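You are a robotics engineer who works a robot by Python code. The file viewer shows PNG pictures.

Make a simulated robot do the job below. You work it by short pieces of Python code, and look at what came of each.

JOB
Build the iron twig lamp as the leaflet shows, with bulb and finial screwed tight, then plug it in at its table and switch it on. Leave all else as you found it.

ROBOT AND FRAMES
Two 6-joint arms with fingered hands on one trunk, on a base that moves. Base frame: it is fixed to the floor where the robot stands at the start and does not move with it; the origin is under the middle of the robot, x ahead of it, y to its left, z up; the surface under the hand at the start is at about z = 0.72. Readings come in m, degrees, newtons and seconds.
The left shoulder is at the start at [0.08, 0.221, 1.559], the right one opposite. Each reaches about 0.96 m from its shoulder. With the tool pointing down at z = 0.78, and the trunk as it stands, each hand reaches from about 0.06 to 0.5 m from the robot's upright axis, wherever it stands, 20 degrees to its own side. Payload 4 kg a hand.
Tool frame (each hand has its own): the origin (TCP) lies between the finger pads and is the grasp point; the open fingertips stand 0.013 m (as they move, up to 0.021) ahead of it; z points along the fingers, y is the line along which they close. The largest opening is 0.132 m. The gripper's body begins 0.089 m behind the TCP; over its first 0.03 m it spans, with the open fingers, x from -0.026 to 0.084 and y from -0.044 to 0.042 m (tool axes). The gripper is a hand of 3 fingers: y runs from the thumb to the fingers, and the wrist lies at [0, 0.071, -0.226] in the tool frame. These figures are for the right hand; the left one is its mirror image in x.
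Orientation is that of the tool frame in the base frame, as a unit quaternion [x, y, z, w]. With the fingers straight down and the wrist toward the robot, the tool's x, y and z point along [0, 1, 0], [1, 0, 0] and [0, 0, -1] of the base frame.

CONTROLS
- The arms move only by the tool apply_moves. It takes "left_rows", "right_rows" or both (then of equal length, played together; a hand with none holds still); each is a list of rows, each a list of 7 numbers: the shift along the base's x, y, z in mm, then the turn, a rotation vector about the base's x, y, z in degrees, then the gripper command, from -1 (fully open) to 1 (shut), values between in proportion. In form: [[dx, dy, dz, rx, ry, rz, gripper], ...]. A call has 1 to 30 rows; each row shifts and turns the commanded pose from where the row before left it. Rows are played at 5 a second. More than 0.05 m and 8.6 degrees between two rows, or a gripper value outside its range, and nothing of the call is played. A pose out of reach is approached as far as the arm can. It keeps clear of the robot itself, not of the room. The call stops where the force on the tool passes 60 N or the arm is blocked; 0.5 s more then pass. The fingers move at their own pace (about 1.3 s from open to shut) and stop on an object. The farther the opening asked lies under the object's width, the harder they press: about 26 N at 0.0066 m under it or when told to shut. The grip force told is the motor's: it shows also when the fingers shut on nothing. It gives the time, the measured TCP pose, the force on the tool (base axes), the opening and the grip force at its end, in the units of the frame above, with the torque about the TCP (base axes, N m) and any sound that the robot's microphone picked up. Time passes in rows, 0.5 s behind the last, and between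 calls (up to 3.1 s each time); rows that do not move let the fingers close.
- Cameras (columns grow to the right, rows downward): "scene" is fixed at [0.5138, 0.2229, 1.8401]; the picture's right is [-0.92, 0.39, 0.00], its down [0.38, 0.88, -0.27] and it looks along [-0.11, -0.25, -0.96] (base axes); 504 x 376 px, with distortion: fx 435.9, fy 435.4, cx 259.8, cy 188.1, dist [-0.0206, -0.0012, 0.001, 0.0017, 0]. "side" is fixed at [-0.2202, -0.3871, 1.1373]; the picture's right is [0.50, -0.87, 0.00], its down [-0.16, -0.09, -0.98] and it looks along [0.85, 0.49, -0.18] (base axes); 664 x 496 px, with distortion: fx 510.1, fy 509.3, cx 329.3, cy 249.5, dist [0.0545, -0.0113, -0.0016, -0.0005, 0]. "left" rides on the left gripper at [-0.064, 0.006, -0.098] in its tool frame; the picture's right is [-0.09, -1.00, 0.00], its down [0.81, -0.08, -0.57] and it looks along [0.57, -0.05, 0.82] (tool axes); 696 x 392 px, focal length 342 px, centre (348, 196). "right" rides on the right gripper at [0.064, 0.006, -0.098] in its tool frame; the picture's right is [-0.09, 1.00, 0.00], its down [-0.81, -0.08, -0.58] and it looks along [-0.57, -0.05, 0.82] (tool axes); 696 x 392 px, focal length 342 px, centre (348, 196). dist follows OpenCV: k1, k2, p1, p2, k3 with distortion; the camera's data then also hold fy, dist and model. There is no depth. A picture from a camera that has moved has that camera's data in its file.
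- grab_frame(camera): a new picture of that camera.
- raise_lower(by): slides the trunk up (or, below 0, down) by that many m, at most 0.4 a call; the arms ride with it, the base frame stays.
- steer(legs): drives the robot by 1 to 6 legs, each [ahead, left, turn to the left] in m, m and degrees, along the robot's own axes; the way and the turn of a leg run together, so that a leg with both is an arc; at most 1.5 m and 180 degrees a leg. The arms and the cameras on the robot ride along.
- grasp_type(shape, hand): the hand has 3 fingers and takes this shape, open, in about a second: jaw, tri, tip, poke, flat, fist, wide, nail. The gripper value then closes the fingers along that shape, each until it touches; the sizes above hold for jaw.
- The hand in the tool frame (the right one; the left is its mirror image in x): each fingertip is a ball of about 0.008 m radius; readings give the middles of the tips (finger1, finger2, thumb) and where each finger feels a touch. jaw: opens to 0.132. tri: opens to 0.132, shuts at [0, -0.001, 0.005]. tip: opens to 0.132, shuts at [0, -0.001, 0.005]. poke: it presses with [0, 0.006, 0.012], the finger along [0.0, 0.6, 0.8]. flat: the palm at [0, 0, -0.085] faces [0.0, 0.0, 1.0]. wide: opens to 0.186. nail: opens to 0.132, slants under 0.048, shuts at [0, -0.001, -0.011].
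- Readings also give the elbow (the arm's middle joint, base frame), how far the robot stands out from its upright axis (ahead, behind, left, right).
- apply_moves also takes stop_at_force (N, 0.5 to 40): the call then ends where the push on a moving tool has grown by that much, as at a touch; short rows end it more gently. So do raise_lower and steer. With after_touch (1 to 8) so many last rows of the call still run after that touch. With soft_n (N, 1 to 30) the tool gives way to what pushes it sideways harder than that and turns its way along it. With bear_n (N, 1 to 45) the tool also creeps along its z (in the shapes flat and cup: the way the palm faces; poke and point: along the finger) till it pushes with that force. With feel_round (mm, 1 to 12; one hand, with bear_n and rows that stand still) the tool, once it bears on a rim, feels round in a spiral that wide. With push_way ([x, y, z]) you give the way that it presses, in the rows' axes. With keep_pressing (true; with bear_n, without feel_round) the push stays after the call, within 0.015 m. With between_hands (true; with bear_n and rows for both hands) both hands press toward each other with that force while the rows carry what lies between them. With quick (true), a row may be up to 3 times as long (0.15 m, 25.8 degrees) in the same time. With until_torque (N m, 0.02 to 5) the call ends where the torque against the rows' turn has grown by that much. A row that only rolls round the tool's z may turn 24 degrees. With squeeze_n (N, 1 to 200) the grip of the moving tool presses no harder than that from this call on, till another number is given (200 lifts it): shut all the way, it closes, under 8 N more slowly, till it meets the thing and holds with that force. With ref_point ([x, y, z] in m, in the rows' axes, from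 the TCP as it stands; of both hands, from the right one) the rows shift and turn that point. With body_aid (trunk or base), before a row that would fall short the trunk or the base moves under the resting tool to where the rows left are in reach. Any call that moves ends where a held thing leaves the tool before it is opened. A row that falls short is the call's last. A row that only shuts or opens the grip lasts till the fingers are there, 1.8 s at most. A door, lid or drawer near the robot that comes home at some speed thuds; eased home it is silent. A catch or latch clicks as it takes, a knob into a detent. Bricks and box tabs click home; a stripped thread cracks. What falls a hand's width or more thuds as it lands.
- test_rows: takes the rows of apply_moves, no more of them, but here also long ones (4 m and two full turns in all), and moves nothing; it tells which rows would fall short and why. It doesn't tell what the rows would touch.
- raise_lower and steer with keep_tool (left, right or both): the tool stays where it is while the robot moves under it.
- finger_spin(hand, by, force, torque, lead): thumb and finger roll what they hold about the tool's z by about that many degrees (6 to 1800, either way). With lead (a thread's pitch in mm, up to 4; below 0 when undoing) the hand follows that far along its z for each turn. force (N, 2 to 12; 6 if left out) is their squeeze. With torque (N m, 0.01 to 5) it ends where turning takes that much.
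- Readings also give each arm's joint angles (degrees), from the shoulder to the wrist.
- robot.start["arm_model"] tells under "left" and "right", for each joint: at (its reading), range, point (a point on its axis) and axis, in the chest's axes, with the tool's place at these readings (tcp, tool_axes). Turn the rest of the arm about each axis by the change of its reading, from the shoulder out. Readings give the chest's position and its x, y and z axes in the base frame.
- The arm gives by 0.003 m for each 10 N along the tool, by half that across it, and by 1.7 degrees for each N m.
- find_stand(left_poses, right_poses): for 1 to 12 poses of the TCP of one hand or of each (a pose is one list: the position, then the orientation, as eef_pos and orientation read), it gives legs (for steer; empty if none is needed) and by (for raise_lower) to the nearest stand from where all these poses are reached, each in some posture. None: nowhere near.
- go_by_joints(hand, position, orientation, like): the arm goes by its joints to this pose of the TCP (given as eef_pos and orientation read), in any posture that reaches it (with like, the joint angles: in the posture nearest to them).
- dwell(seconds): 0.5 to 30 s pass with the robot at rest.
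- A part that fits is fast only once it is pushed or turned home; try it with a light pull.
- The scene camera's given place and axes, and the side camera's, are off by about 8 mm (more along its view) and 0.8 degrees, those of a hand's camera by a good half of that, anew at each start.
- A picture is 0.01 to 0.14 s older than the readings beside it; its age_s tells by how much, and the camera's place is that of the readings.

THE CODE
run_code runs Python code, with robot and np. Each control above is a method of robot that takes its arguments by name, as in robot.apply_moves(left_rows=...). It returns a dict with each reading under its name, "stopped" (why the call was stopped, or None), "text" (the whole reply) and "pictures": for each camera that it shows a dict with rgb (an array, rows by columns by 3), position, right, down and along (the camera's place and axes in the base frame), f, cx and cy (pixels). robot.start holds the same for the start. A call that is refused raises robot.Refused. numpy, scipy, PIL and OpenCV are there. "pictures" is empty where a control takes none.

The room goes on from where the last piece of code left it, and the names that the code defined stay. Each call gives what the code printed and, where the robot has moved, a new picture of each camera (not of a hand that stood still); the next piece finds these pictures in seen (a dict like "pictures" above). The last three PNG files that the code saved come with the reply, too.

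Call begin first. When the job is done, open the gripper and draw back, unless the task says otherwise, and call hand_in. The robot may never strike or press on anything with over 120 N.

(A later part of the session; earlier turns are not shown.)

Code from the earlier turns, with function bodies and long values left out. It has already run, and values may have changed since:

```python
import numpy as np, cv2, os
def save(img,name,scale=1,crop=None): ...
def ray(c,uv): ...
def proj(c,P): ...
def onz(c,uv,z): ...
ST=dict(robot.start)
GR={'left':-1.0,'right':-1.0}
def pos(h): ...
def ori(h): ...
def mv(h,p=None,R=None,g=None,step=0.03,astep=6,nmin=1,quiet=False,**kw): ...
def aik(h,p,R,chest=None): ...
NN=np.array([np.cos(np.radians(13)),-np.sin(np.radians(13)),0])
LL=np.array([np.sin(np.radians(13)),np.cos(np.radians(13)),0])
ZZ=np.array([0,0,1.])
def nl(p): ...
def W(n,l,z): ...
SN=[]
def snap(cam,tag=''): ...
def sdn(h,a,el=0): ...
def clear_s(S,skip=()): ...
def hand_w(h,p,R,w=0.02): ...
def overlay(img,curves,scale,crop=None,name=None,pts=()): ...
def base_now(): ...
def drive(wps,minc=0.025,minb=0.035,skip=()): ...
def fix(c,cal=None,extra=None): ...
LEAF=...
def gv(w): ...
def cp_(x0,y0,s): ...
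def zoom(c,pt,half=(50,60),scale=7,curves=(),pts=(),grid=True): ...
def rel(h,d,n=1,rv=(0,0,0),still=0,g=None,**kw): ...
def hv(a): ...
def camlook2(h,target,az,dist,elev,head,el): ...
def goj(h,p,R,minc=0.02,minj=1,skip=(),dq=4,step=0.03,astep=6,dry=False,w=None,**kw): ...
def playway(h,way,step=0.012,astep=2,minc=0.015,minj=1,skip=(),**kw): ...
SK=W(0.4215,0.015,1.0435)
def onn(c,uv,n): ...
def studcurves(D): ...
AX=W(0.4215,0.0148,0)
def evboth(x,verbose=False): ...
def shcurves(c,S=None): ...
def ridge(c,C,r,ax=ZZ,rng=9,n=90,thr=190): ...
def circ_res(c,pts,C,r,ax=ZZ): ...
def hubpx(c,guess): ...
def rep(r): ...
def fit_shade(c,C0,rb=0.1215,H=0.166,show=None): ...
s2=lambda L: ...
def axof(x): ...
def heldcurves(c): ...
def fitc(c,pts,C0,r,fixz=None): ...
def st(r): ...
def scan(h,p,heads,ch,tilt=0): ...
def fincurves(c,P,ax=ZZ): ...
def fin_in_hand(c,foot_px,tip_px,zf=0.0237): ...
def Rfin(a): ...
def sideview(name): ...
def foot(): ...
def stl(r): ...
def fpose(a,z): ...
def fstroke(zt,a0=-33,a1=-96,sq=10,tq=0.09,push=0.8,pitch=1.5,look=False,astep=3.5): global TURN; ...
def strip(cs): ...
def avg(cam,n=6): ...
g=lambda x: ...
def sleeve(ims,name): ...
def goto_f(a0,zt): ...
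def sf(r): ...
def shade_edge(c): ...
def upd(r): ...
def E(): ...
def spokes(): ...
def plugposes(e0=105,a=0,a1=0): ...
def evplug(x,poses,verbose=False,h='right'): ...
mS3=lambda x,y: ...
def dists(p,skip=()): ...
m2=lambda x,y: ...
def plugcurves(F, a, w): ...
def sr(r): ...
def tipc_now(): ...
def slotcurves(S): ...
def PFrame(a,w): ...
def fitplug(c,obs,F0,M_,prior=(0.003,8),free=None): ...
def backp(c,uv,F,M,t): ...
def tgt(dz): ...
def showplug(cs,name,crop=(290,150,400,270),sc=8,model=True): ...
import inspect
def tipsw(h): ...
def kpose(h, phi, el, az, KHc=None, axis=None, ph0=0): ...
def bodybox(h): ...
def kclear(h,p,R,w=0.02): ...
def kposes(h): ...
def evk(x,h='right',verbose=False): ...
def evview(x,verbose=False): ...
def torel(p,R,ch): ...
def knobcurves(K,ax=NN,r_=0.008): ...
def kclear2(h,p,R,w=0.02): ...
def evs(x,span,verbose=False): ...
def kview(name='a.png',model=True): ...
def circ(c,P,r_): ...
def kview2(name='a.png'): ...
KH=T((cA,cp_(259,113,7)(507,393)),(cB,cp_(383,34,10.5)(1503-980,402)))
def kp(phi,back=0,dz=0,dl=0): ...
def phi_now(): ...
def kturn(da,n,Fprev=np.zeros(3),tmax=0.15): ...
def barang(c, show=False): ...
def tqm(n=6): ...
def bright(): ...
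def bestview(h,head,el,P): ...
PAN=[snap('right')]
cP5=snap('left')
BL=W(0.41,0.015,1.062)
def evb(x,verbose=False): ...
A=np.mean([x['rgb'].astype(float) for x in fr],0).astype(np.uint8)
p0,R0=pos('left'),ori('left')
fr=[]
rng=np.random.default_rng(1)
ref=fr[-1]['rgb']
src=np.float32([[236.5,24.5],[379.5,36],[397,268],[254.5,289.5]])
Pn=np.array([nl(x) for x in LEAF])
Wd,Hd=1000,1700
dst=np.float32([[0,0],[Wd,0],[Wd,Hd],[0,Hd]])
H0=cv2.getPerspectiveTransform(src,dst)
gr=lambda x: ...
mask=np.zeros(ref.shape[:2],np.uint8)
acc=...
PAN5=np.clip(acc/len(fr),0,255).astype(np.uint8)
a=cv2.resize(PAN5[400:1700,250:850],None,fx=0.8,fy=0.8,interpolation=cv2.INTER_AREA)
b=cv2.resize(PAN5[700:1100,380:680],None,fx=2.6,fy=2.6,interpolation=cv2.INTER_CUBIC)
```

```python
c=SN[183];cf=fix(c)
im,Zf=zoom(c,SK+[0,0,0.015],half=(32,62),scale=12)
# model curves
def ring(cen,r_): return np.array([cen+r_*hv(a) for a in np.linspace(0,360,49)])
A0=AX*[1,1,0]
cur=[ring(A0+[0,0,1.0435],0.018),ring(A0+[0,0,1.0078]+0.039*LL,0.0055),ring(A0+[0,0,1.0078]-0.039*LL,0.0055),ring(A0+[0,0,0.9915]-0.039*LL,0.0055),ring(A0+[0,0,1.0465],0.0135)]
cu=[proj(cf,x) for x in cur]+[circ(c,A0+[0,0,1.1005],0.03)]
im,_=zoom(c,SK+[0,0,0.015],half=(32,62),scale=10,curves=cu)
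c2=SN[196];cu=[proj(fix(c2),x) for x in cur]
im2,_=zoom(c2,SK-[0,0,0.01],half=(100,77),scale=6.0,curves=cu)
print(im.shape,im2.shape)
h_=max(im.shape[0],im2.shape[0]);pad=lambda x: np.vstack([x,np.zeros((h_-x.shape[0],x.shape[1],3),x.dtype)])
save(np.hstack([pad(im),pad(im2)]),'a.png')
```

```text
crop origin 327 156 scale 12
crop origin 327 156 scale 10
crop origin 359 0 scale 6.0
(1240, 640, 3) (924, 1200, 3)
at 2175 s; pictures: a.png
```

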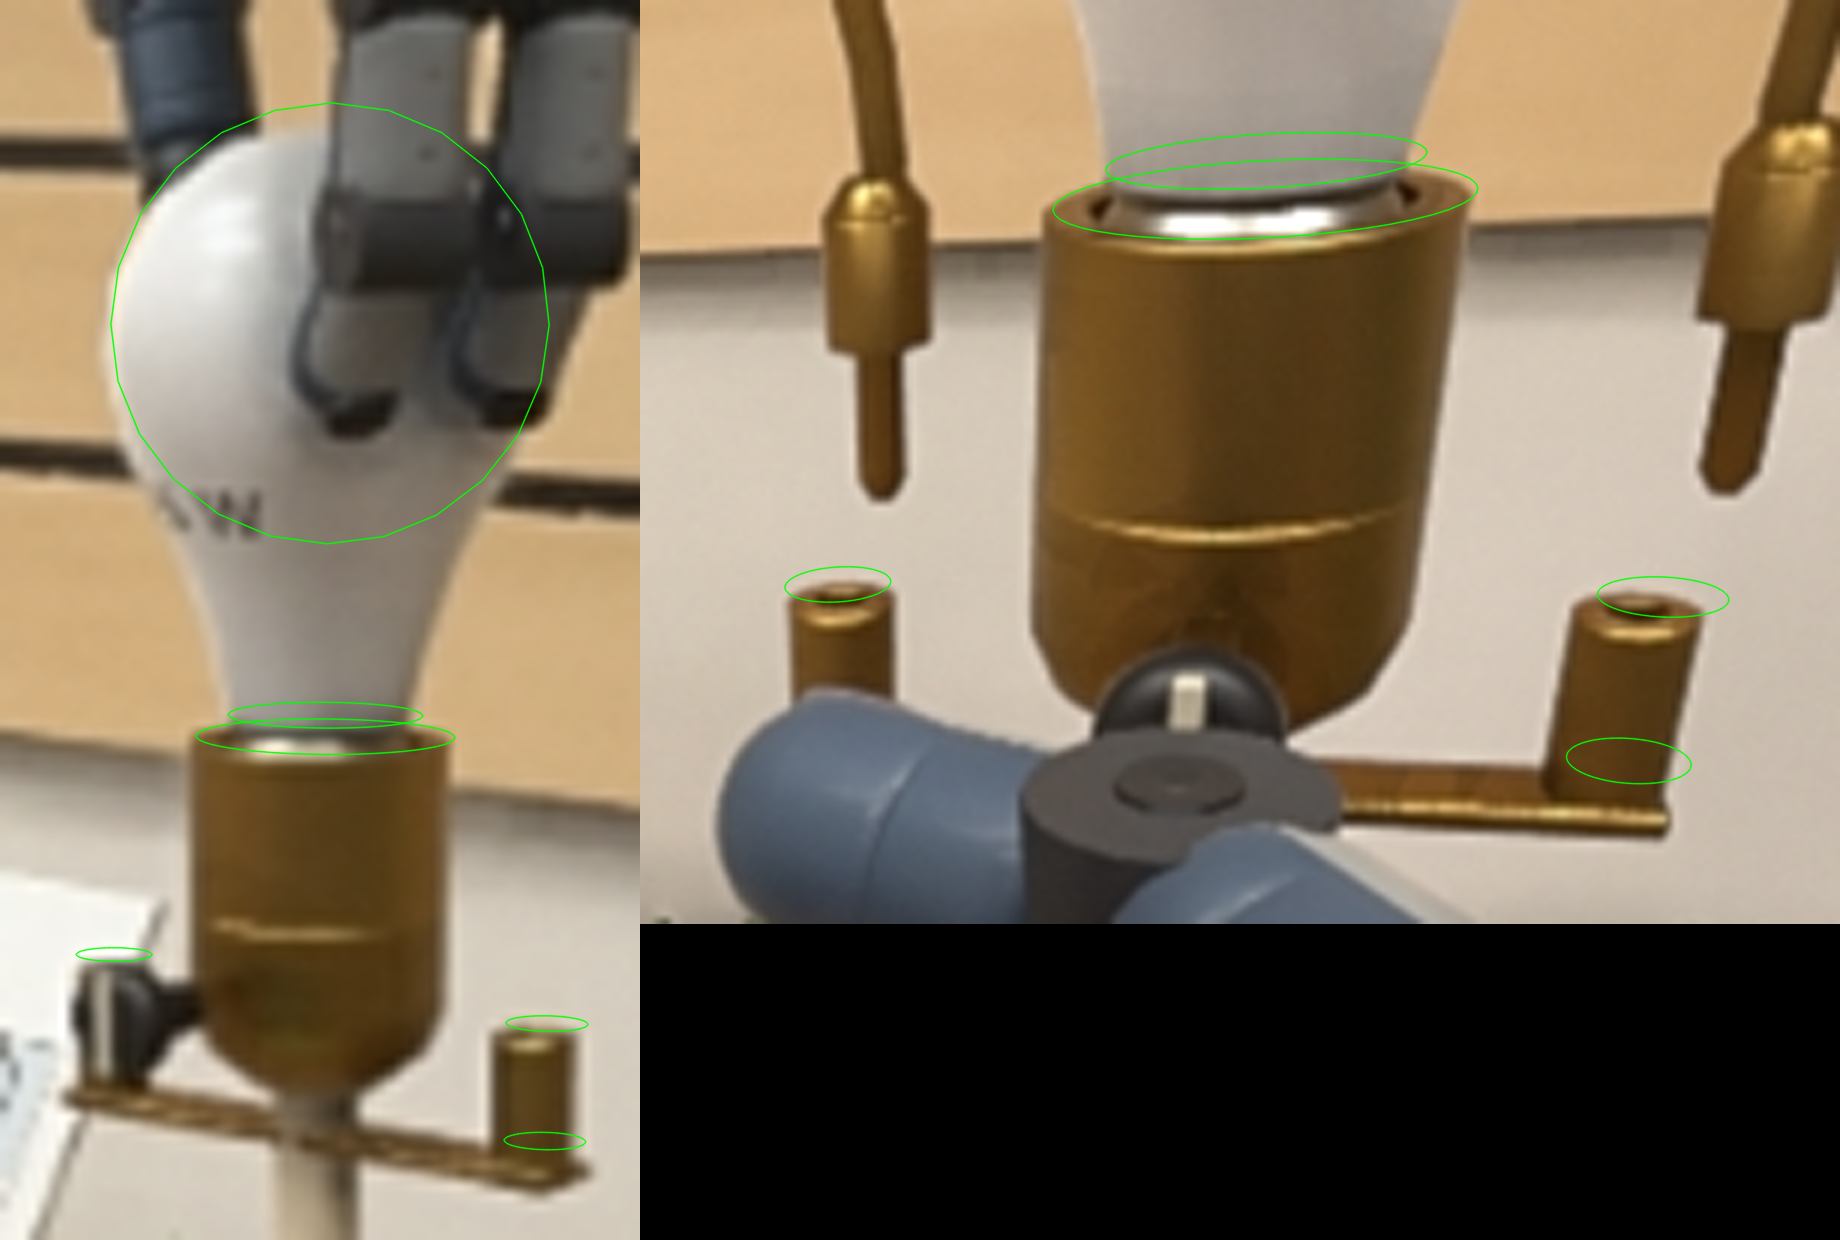

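```python
from scipy.optimize import least_squares
# real profile from the side picture (left edge), z and r on the plane through the axis
Zs=cp_(327,156,10)
vd=A0-np.array(cf['position']);vd[2]=0;vd/=np.linalg.norm(vd);ud=np.cross(vd,ZZ)
def onpl(uv):
    o,v=ray(cf,uv);P=o+v*((A0-o)@vd)/(v@vd);return (P-A0)@ud,P[2]
pts=[(325,131),(260,137),(215,152),(175,180),(140,218),(116,265),(105,320),(104,360),(110,410),(128,462),(155,512),(183,560),(205,610),(220,665),(228,715)]
rz=np.array([onpl(Zs(*p)) for p in pts]);ax0=np.mean([onpl(Zs(191,800))[0],onpl(Zs(448,800))[0]]);rz[:,0]=np.abs(rz[:,0]-ax0)
print(np.round(rz*1000,1))
print('rim',onpl(Zs(191,741)),onpl(Zs(450,743)),'seam',onpl(Zs(192,918)),onpl(Zs(445,925)))
save(cv2.resize(PAN5[740:1100,400:660],None,fx=4,fy=4,interpolation=cv2.INTER_CUBIC),'a.png')
save(cv2.resize(PAN5[1330:1680,270:730],None,fx=3,fy=3,interpolation=cv2.INTER_CUBIC),'b.png')
```

```text
[[   0.2 1126.7]
 [   9.  1125.9]
 [  15.1 1123.8]
 [  20.5 1120.1]
 [  25.3 1114.9]
 [  28.6 1108.5]
 [  30.1 1101. ]
 [  30.2 1095.6]
 [  29.4 1088.7]
 [  26.9 1081.5]
 [  23.1 1074.6]
 [  19.2 1068. ]
 [  16.1 1061. ]
 [  14.  1053.4]
 [  12.8 1046.4]]
rim (np.float64(-0.01858092544036721), np.float64(1.042666145583572)) (np.float64(0.017430265714136254), np.float64(1.042639627823106)) seam (np.float64(-0.01831123257127872), np.float64(1.0175613428641974)) (np.float64(0.01710225934690495), np.float64(1.016895426500817))
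at 2175 s; pictures: a.png, b.png
```

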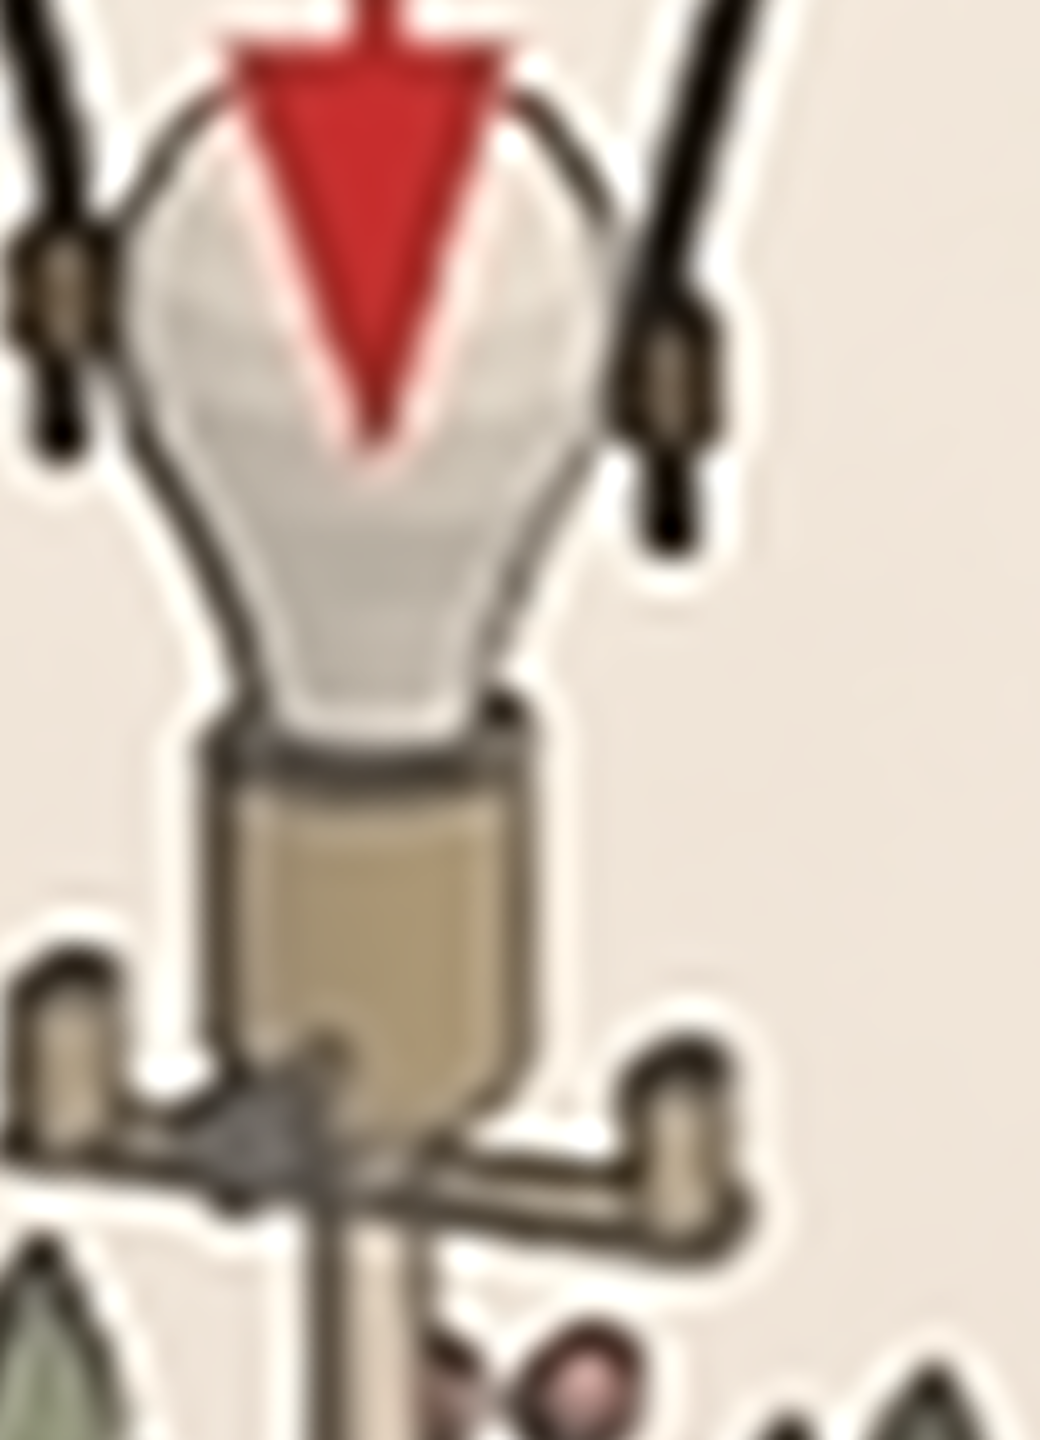

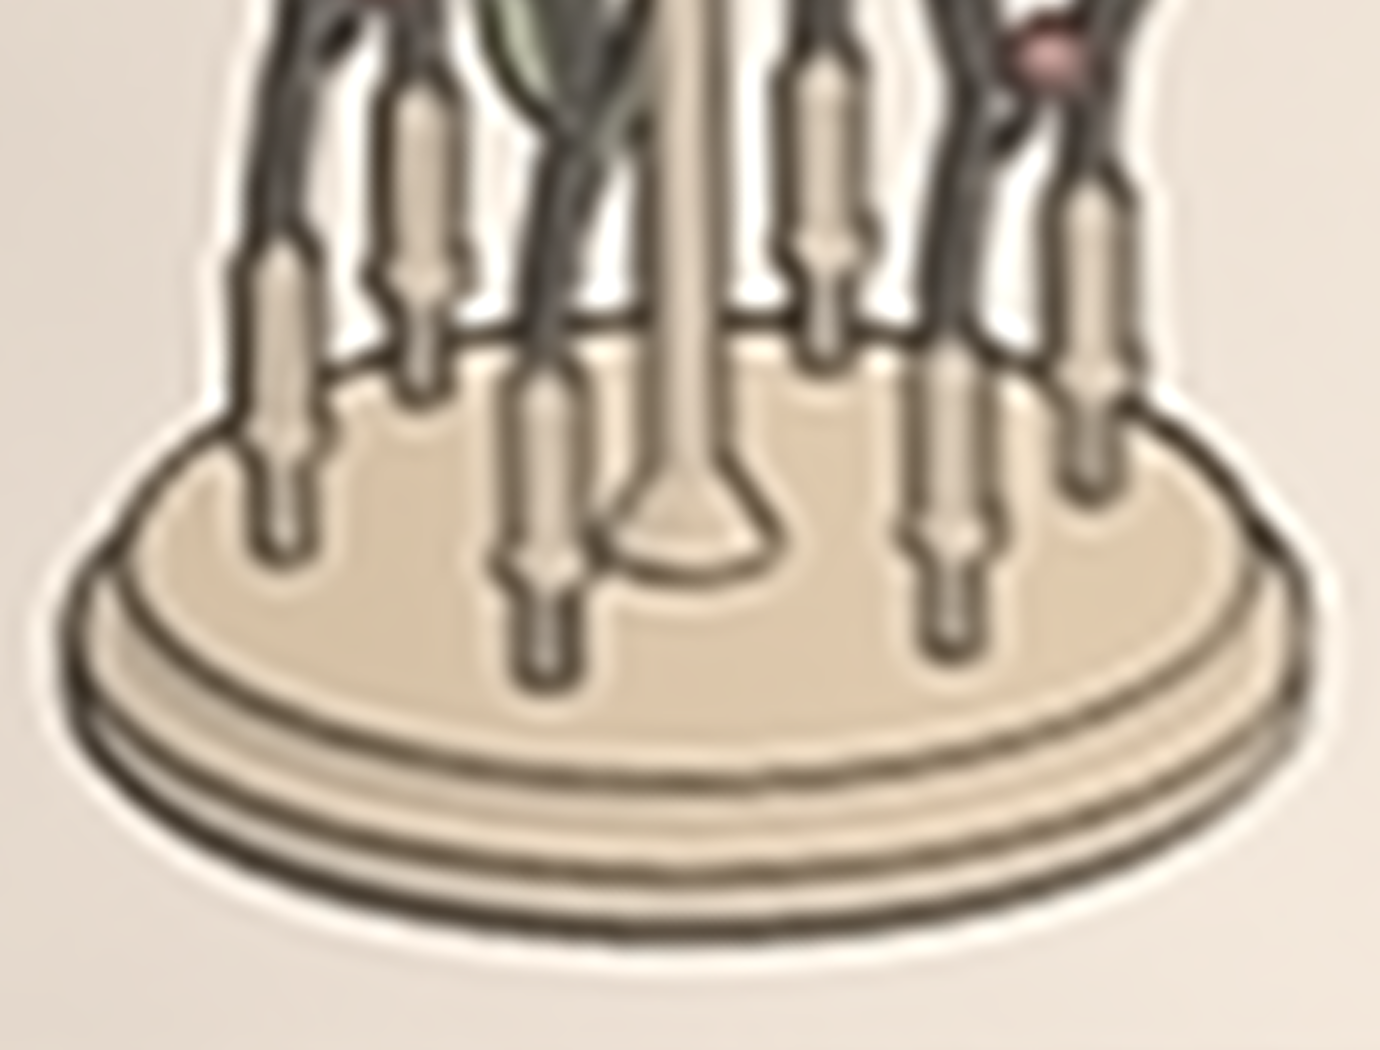

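```python
for k in ('stopped in row 3 (left hand)','stopped in row 4 (right hand)','fingers rolled','strokes','stopped in row 6 (left hand)'): print(k,':',ST[k])
p,R=camlook2('right',BL,0,0.25,-30,0,-47);print(np.round(nl(p),3),clear_s(hand_w('right',p,R,0.07)))
print(goj('right',W(0.22,-0.05,1.0),sdn('right',-10,-35),dry=True))
```

```text
stopped in row 3 (left hand) : the torque grew by the amount asked; the commanded pose is now the measured one
stopped in row 4 (right hand) : the force on the tool changed by as much as was asked; the commanded pose now lies on the row's line, as far along as the tool got
fingers rolled : 360.0
strokes : 8
stopped in row 6 (left hand) : the torque grew by the amount asked; the commanded pose is now the measured one
[0.307 0.021 0.965] (0.02289163390168481, 'ltw3', 17)
  -> [ 0.239 -0.11   1.052] q [ 37.  -8.   0. 111. 100. -57. -16.] jm 19 jump 2 | body 0.128 ('lshade', 1) | fing 0.047 ('lshade', 38) 
  -> [ 0.239 -0.082  1.026] q [ 37.  -8.   0. 104. 107. -64. -23.] jm 19 jump 2 | body 0.134 ('lshade', 1) | fing 0.042 ('lshade', 34) 
  -> [ 0.22 -0.05  1.  ] q [ 35.  -8.   0.  95. 118. -76. -34.] jm 19 jump 2 | body 0.158 ('lshade', 1) | fing 0.060 ('lshade', 34)
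  clear 0.046 jm 16
(0.046488329508973, 15.749143906414446)
at 2175 s; pictures: none, as the robot has not moved
```

```python
def lab(i):
    a=SN[i]['rgb'].astype(float).mean(2)[203:213,338:358]
    return a
ims=[cv2.resize(SN[i]['rgb'][198:218,336:362],None,fx=12,fy=12,interpolation=cv2.INTER_CUBIC) for i in (173,175,177,179,181,183,188)]
save(np.hstack(ims[:6]),'b.png')
for i in (177,179,181,183,188,190,193):
    a=SN[i]['rgb'].astype(float).mean(2)[204:211,346:356];bg=np.maximum.reduce([a[0],a[-1]]);w=np.clip(np.median(a,0).max()-a-15,0,None)
    base=cv2.GaussianBlur(cv2.dilate(a,np.ones((5,5))),(3,3),0);w=np.clip(base-a-12,0,None)
    print(i,SN[i]['cam'],round(float((w.sum(0)*np.arange(10)).sum()/w.sum()),2),round(float((w.sum(1)*np.arange(7)).sum()/w.sum()),2))
goj('right',W(0.22,-0.05,1.0),sdn('right',-10,-35))
playway('right',[(W(0.22,0.0,0.965),sdn('right',0,-45)),(p-0.008*NN,R)],step=0.012,minc=0.02,stop_at_force=3)
cBu=snap('right')
im,_=zoom(cBu,BL,half=(90,65),scale=8);save(g(im),'a.png')
```

```text
177 side 3.78 2.9
179 side 3.76 2.85
181 side 3.8 2.88
183 side 3.71 2.92
188 side 3.7 2.86
190 side 3.72 2.87
193 side 3.74 2.89
  -> [ 0.239 -0.11   1.052] q [ 37.  -8.   0. 111. 100. -57. -16.] jm 19 jump 2 | body 0.128 ('lshade', 1) | fing 0.047 ('lshade', 38) 
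  -> [ 0.239 -0.082  1.026] q [ 37.  -8.   0. 104. 107. -64. -23.] jm 19 jump 2 | body 0.134 ('lshade', 1) | fing 0.042 ('lshade', 34) 
  -> [ 0.22 -0.05  1.  ] q [ 35.  -8.   0.  95. 118. -76. -34.] jm 19 jump 2 | body 0.158 ('lshade', 1) | fing 0.060 ('lshade', 34)
  clear 0.046 jm 16
right pos [ 0.2037 -0.0986  1.0011] F [0.1, 0.1, 0.1] T [-0.01, 0.0, 0.01] w 0.0705 gf 0.1 q [35.9, -8.2, 0.0, 95.6, 117.8, -76.7, -33.9] stopped: None
  -> [0.299 0.021 0.965] q [ 21.   9.   0.  64. 127. -87. -58.] jm 25 jump 3 | body 0.063 ('table', 11) | fing 0.028 ('ltw3', 17)
  clear 0.032 jm 20
right pos [ 0.295  -0.0451  0.9647] F [1.0, 0.2, 0.3] T [-0.02, 0.04, -0.02] w 0.0705 gf 0.0 q [21.4, 8.2, 0.0, 65.0, 126.9, -87.0, -57.5] stopped: None
crop origin 262 21 scale 8
at 2185 s; pictures: scene, right, side, b.png, a.png
```

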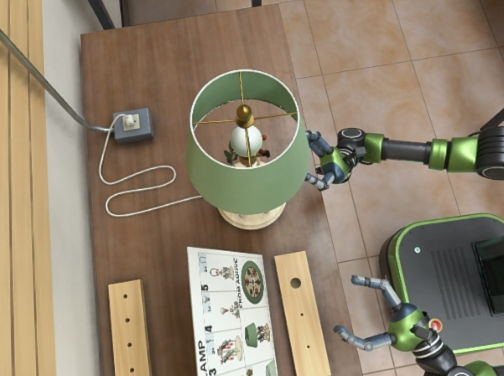

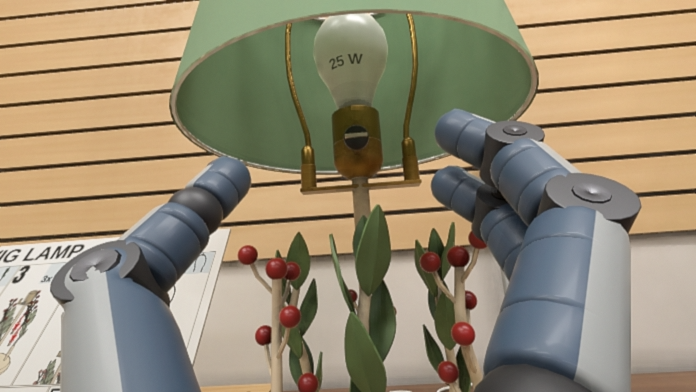

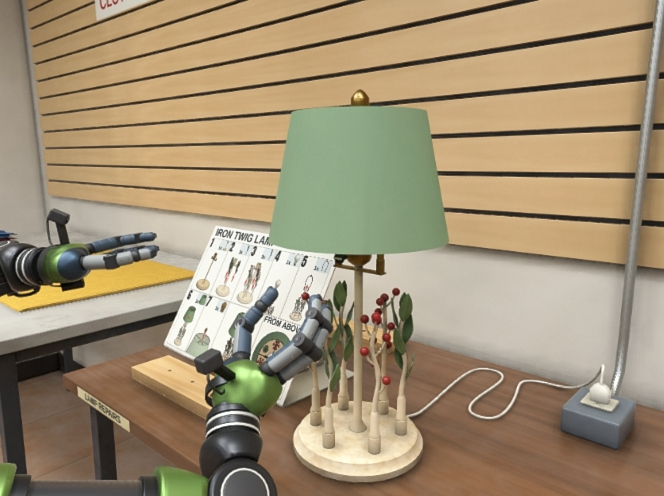

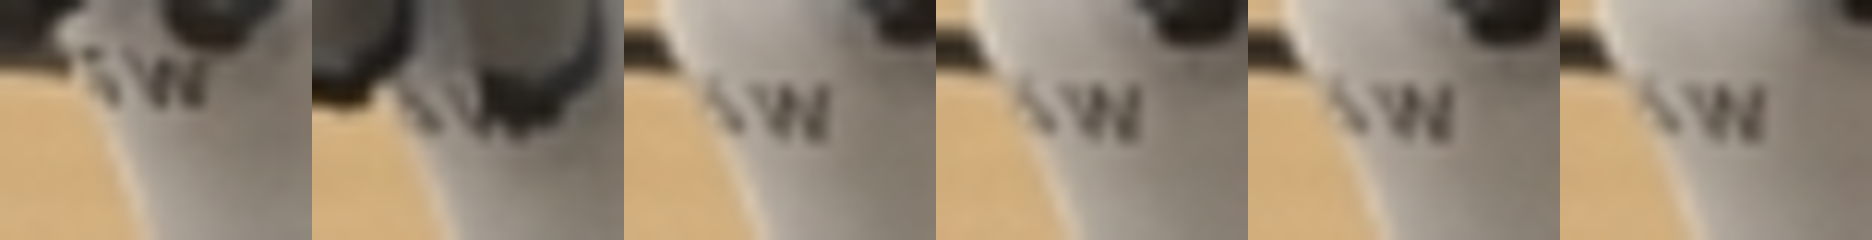

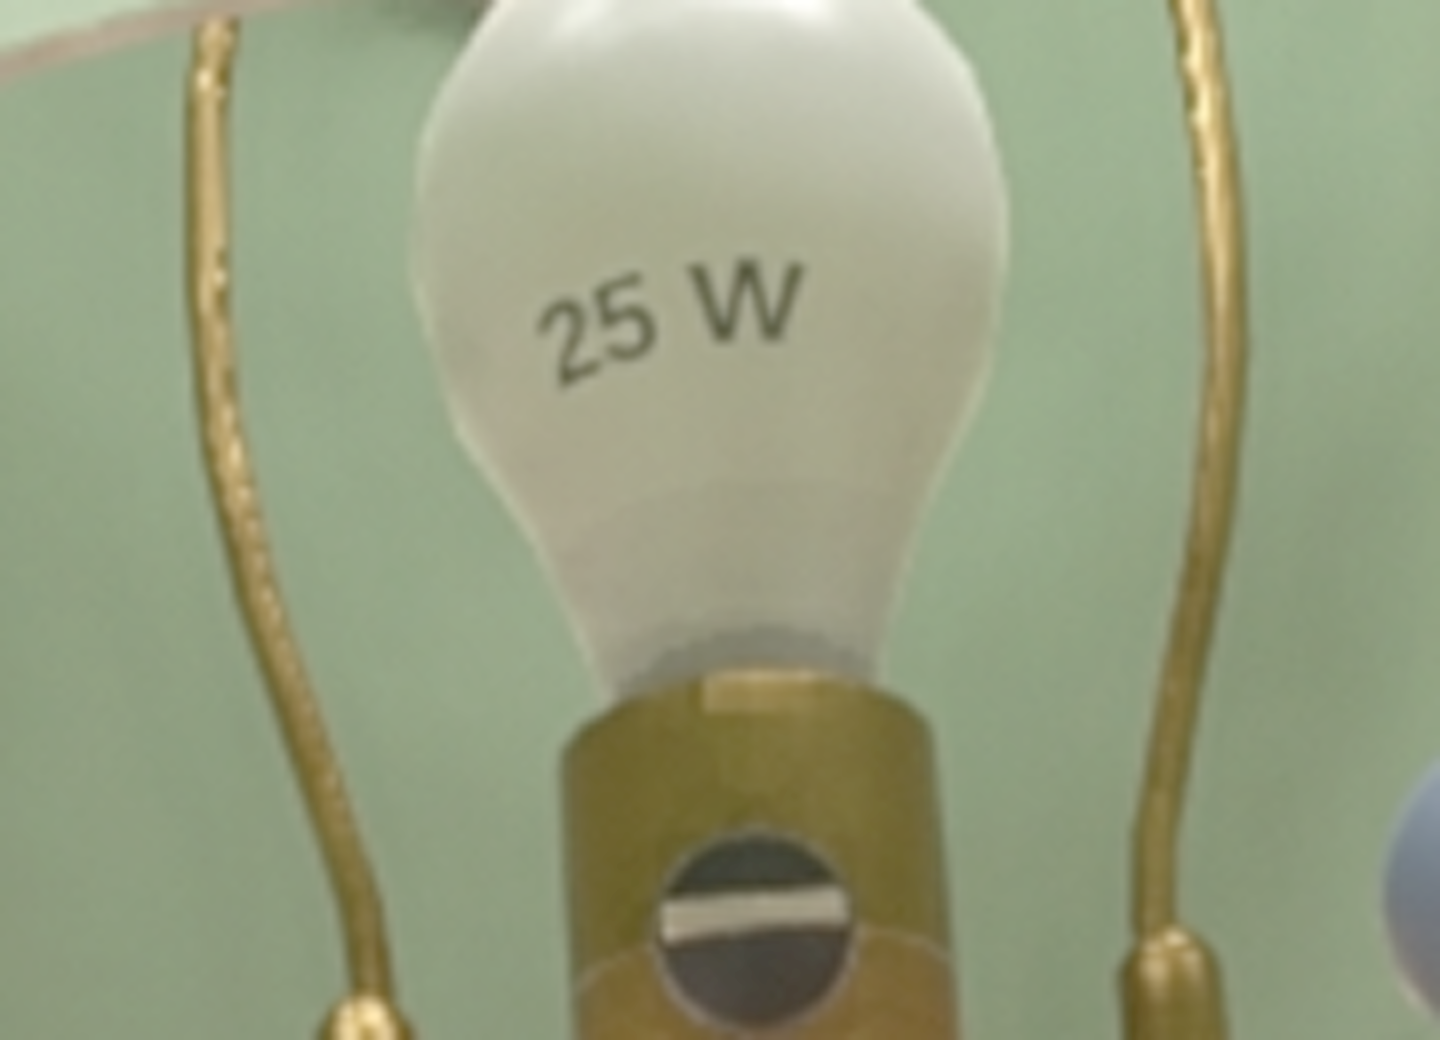

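```python
playway('right',[(W(0.22,0.0,0.965),sdn('right',0,-42)),(W(0.21,-0.02,1.0),sdn('right',-10,-25))],step=0.015,minc=0.02)
n0,l0,h0=base_now()
drive([(n0,l0,h0,0.26)])
for p,R in ((W(0.16,0.8,1.45),sdn('left',135,-30)),(W(0.1,0.8,1.45),sdn('left',150,-30))):
    print([np.round(q) for q in aik('left',p,R)]);print(goj('left',p,R,dry=True))
```

```text
-> [ 0.22  -0.     0.965] q [ 31.  -4.   0.  81. 122. -89. -45.] jm 23 jump 3 | body 0.077 ('table', 11) | fing 0.041 ('ltw3', 17) 
  -> [ 0.21 -0.02  1.  ] q [ 34. -15.   0. 107. 109. -69. -22.] jm 12 jump 5 | body 0.162 ('table', 6) | fing 0.073 ('lshade', 34)
  clear 0.045 jm 12
right pos [ 0.201  -0.0673  1.0009] F [0.3, -0.5, -0.7] T [0.02, 0.0, 0.02] w 0.0705 gf 0.0 q [34.1, -15.3, 0.0, 107.4, 109.8, -69.2, -21.7] stopped: None
  drive [-0.3019  0.3393 -2.      0.26  ] base 0.134 [('0.186', 'grey', 63), ('0.066', 'lshade', 34), ('0.282', 'rear', 3)]
base [-0.302  0.339 -2.   ] chest z 1.5586
[array([   9.,   18.,    0.,  100., -108.,  -75.,  136.]), array([  9.,  18.,   0., 100.,  72.,  75., -44.])]
  -> [0.292 0.344 1.235] q [ -4.  -5.   0. 109.  82. -63.  12.] jm 22 jump 2 | body 0.266 ('other', 23) | fing 0.225 ('lshade', 34) 
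  -> [0.298 0.349 1.223] q [ -4.  -4.   0. 109.  78. -63.  15.] jm 22 jump 2 | body 0.267 ('other', 23) | fing 0.223 ('lshade', 34) 
  -> [0.16 0.8  1.45] q [   9.   18.    0.  100. -108.  -75.  136.] jm 36 jump 2 | body 0.316 ('other', 13) | fing 0.554 ('leaflet', 51)
  clear 0.227 jm 22
(0.22666167890874447, np.float64(21.553109846660618))
[array([  13.,   16.,    0.,  102., -112.,  -84.,  132.]), array([ 13.,  16.,   0., 102.,  68.,  84., -48.])]
  -> [0.291 0.345 1.235] q [ -4.  -5.   0. 109.  82. -63.  12.] jm 22 jump 2 | body 0.266 ('other', 23) | fing 0.226 ('lshade', 34) 
  -> [0.297 0.35  1.223] q [ -4.  -4.   0. 109.  78. -64.  14.] jm 22 jump 2 | body 0.267 ('other', 23) | fing 0.224 ('lshade', 34) 
  -> [0.1  0.8  1.45] q [  13.   16.    0.  102. -112.  -84.  132.] jm 31 jump 2 | body 0.316 ('other', 12) | fing 0.578 ('grey', 16)
  clear 0.228 jm 22
(0.22818967272392232, np.float64(21.53589240768423))
at 2193 s; pictures: scene, right, left, side
```

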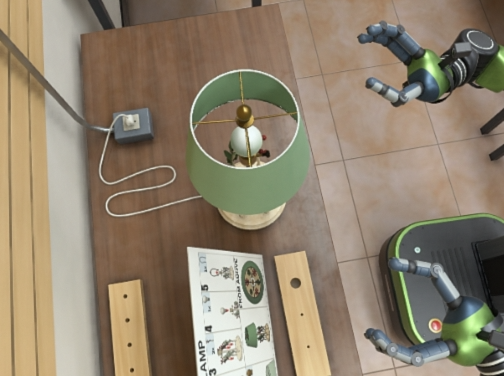

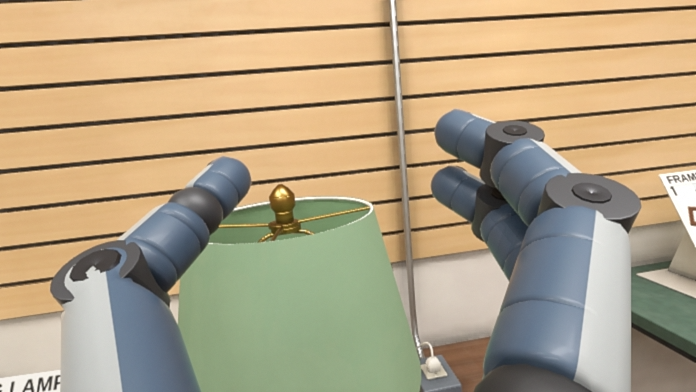

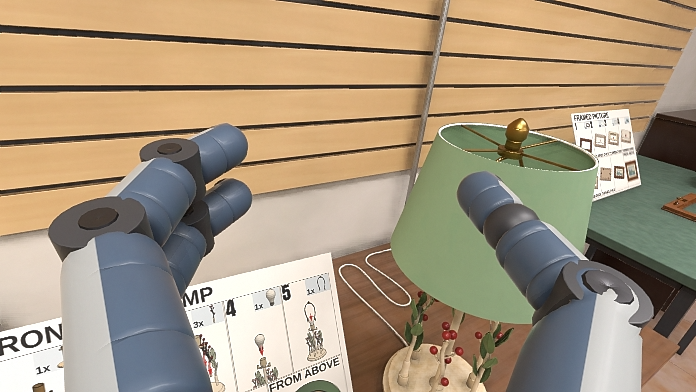

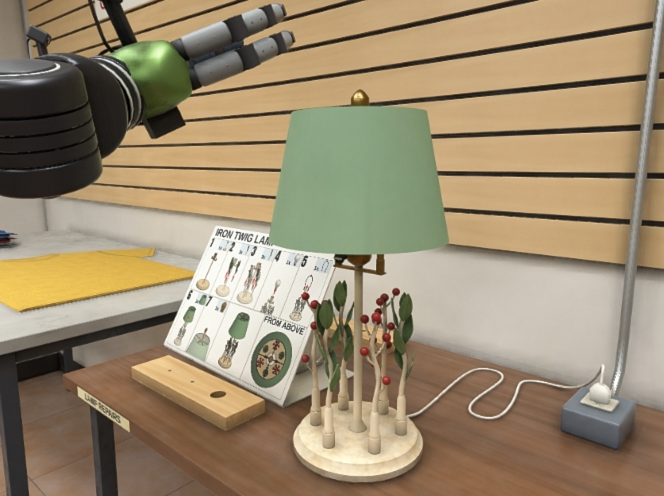

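```python
GR['left']=-1
goj('left',W(0.1,0.8,1.45),sdn('left',150,-30))
PAN.append(snap('left'));save(PAN[-1]['rgb'],'a.png',scale=2.8)
```

```text
-> [0.291 0.345 1.235] q [ -4.  -5.   0. 109.  82. -63.  12.] jm 22 jump 2 | body 0.266 ('other', 23) | fing 0.226 ('lshade', 34) 
  -> [0.297 0.35  1.223] q [ -4.  -4.   0. 109.  78. -64.  14.] jm 22 jump 2 | body 0.267 ('other', 23) | fing 0.224 ('lshade', 34) 
  -> [0.1  0.8  1.45] q [  13.   16.    0.  102. -112.  -84.  132.] jm 31 jump 2 | body 0.316 ('other', 12) | fing 0.578 ('grey', 16)
  clear 0.228 jm 22
left pos [0.2794 0.7588 1.4528] F [-0.3, 0.8, 1.0] T [-0.02, 0.01, 0.04] w 0.1299 gf 0.1 q [13.2, 15.6, 0.0, 103.3, -111.9, -83.2, 130.9] stopped: None
at 2204 s; pictures: scene, left, side, a.png
```

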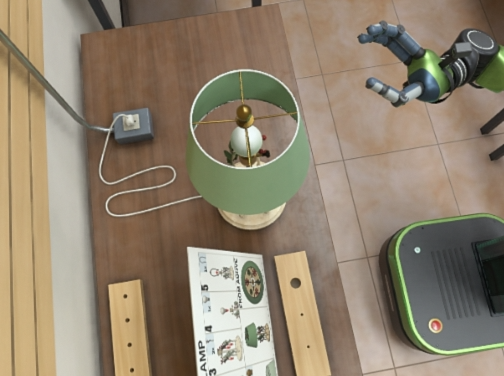

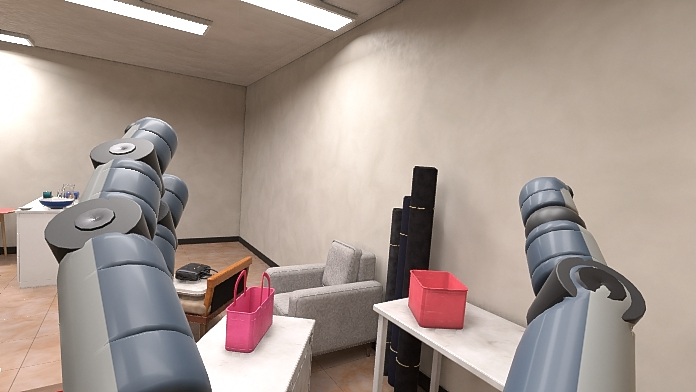

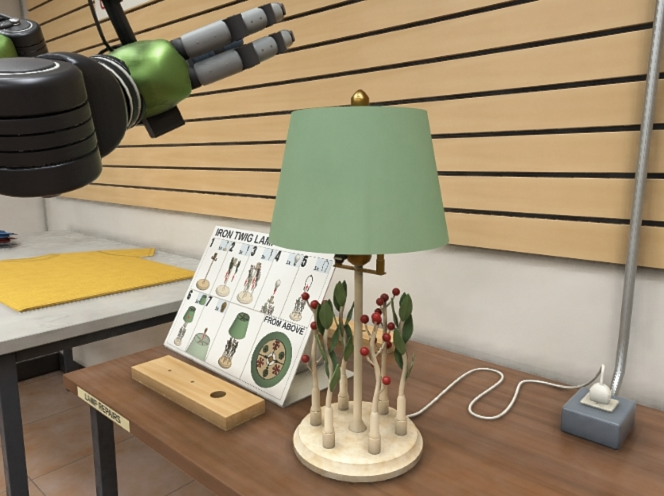

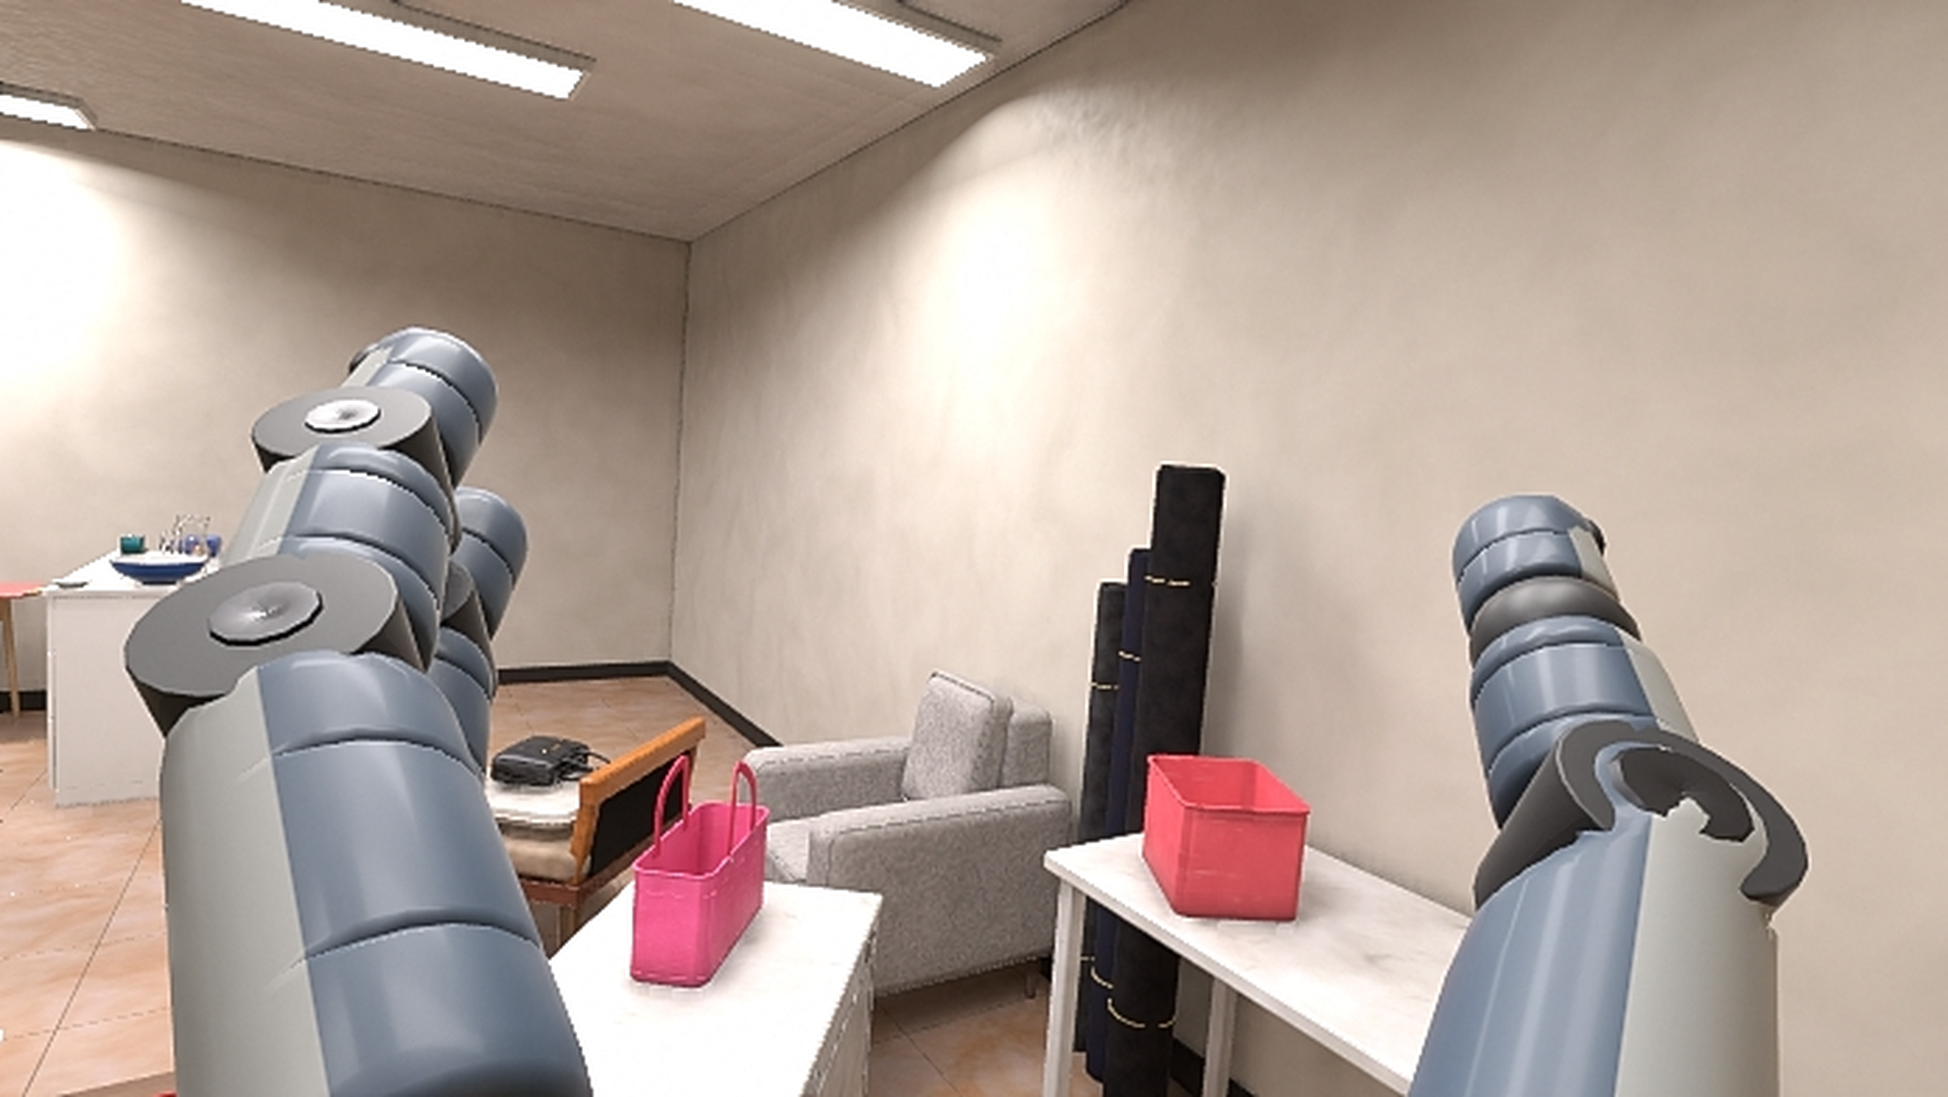

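```python
GR['left']=gv(0.044);GR['right']=gv(0.028)
goj('left',W(0.24,0.34,1.30),sdn('left',-50,-8))
rel('right',(0,0,0),still=3,quiet=True)
n0,l0,h0=base_now()
drive([(n0,l0,h0,1.28-ST['chest position'][2])])
pv,Rv=camlook2('left',KH,-80,0.29,0,-66,-13)
playway('left',[(pv,Rv)],step=0.015,astep=3,minc=0.04)
playway('right',[kp(-8,0.14,-0.016),kp(-8,0.11,-0.016)],step=0.01,astep=2,minc=0.015)
r=rel('right',(0,0,0),still=2,quiet=True);sr(r)
cA,cB=kview()
```

```text
-> [0.249 0.342 1.284] q [  3.  -0.   0. 111.  92. -88.  18.] jm 27 jump 2 | body 0.274 ('other', 23) | fing 0.227 ('other', 36) 
  -> [0.24 0.34 1.3 ] q [  2.  -0.   0. 111.  96. -88.  16.] jm 27 jump 2 | body 0.273 ('other', 23) | fing 0.228 ('other', 36)
  clear 0.231 jm 27
left pos [0.3075 0.2766 1.3   ] F [0.2, 0.0, -0.5] T [-0.02, 0.03, 0.02] w 0.0444 gf 0.1 q [2.4, -1.6, 0.0, 112.5, 95.8, -88.2, 15.9] stopped: None
  drive [-0.3019  0.3393 -2.     -0.2775] base 0.134 [('0.163', 'grey', 87), ('0.069', 'lshade', 32), ('0.264', 'rear', 3)]
base [-0.302  0.339 -2.   ] chest z 1.2854
-> [0.369 0.198 0.971] q [-11.  34.   0.  49.  99. -95. -14.] jm 20 jump 7 | body 0.121 ('leaflet', 11) | fing 0.077 ('lshade', 34)
  clear 0.081 jm 20
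left pos [0.4044 0.1085 0.9695] F [-0.6, 0.5, 0.1] T [0.03, 0.0, 0.01] w 0.0444 gf 0.0 q [-10.8, 32.7, 0.0, 51.3, 100.0, -94.7, -14.2] stopped: None
  -> [0.266 0.013 0.994] q [ 25. -11.   0. 111.  94. -59. -12.] jm 14 jump 2 | body 0.126 ('lshade', 1) | fing 0.033 ('lshade', 0)
  clear 0.037 jm 11
right pos [ 0.2629 -0.0471  0.9946] F [-0.9, -0.8, -0.4] T [0.0, 0.05, 0.0] w 0.0288 gf 0.1 q [25.6, -11.6, 0.0, 111.8, 94.5, -59.6, -11.7] stopped: None
tcp [0.2663 0.0135 0.9943] F nl [-0.12 -0.03 -0.15] T [-0.01 -0.01 -0.01] w 0.0288 0.1 None
crop origin 204 34 scale 4
crop origin 359 15 scale 4
at 2228 s; pictures: scene, right, left, side, a.png
```

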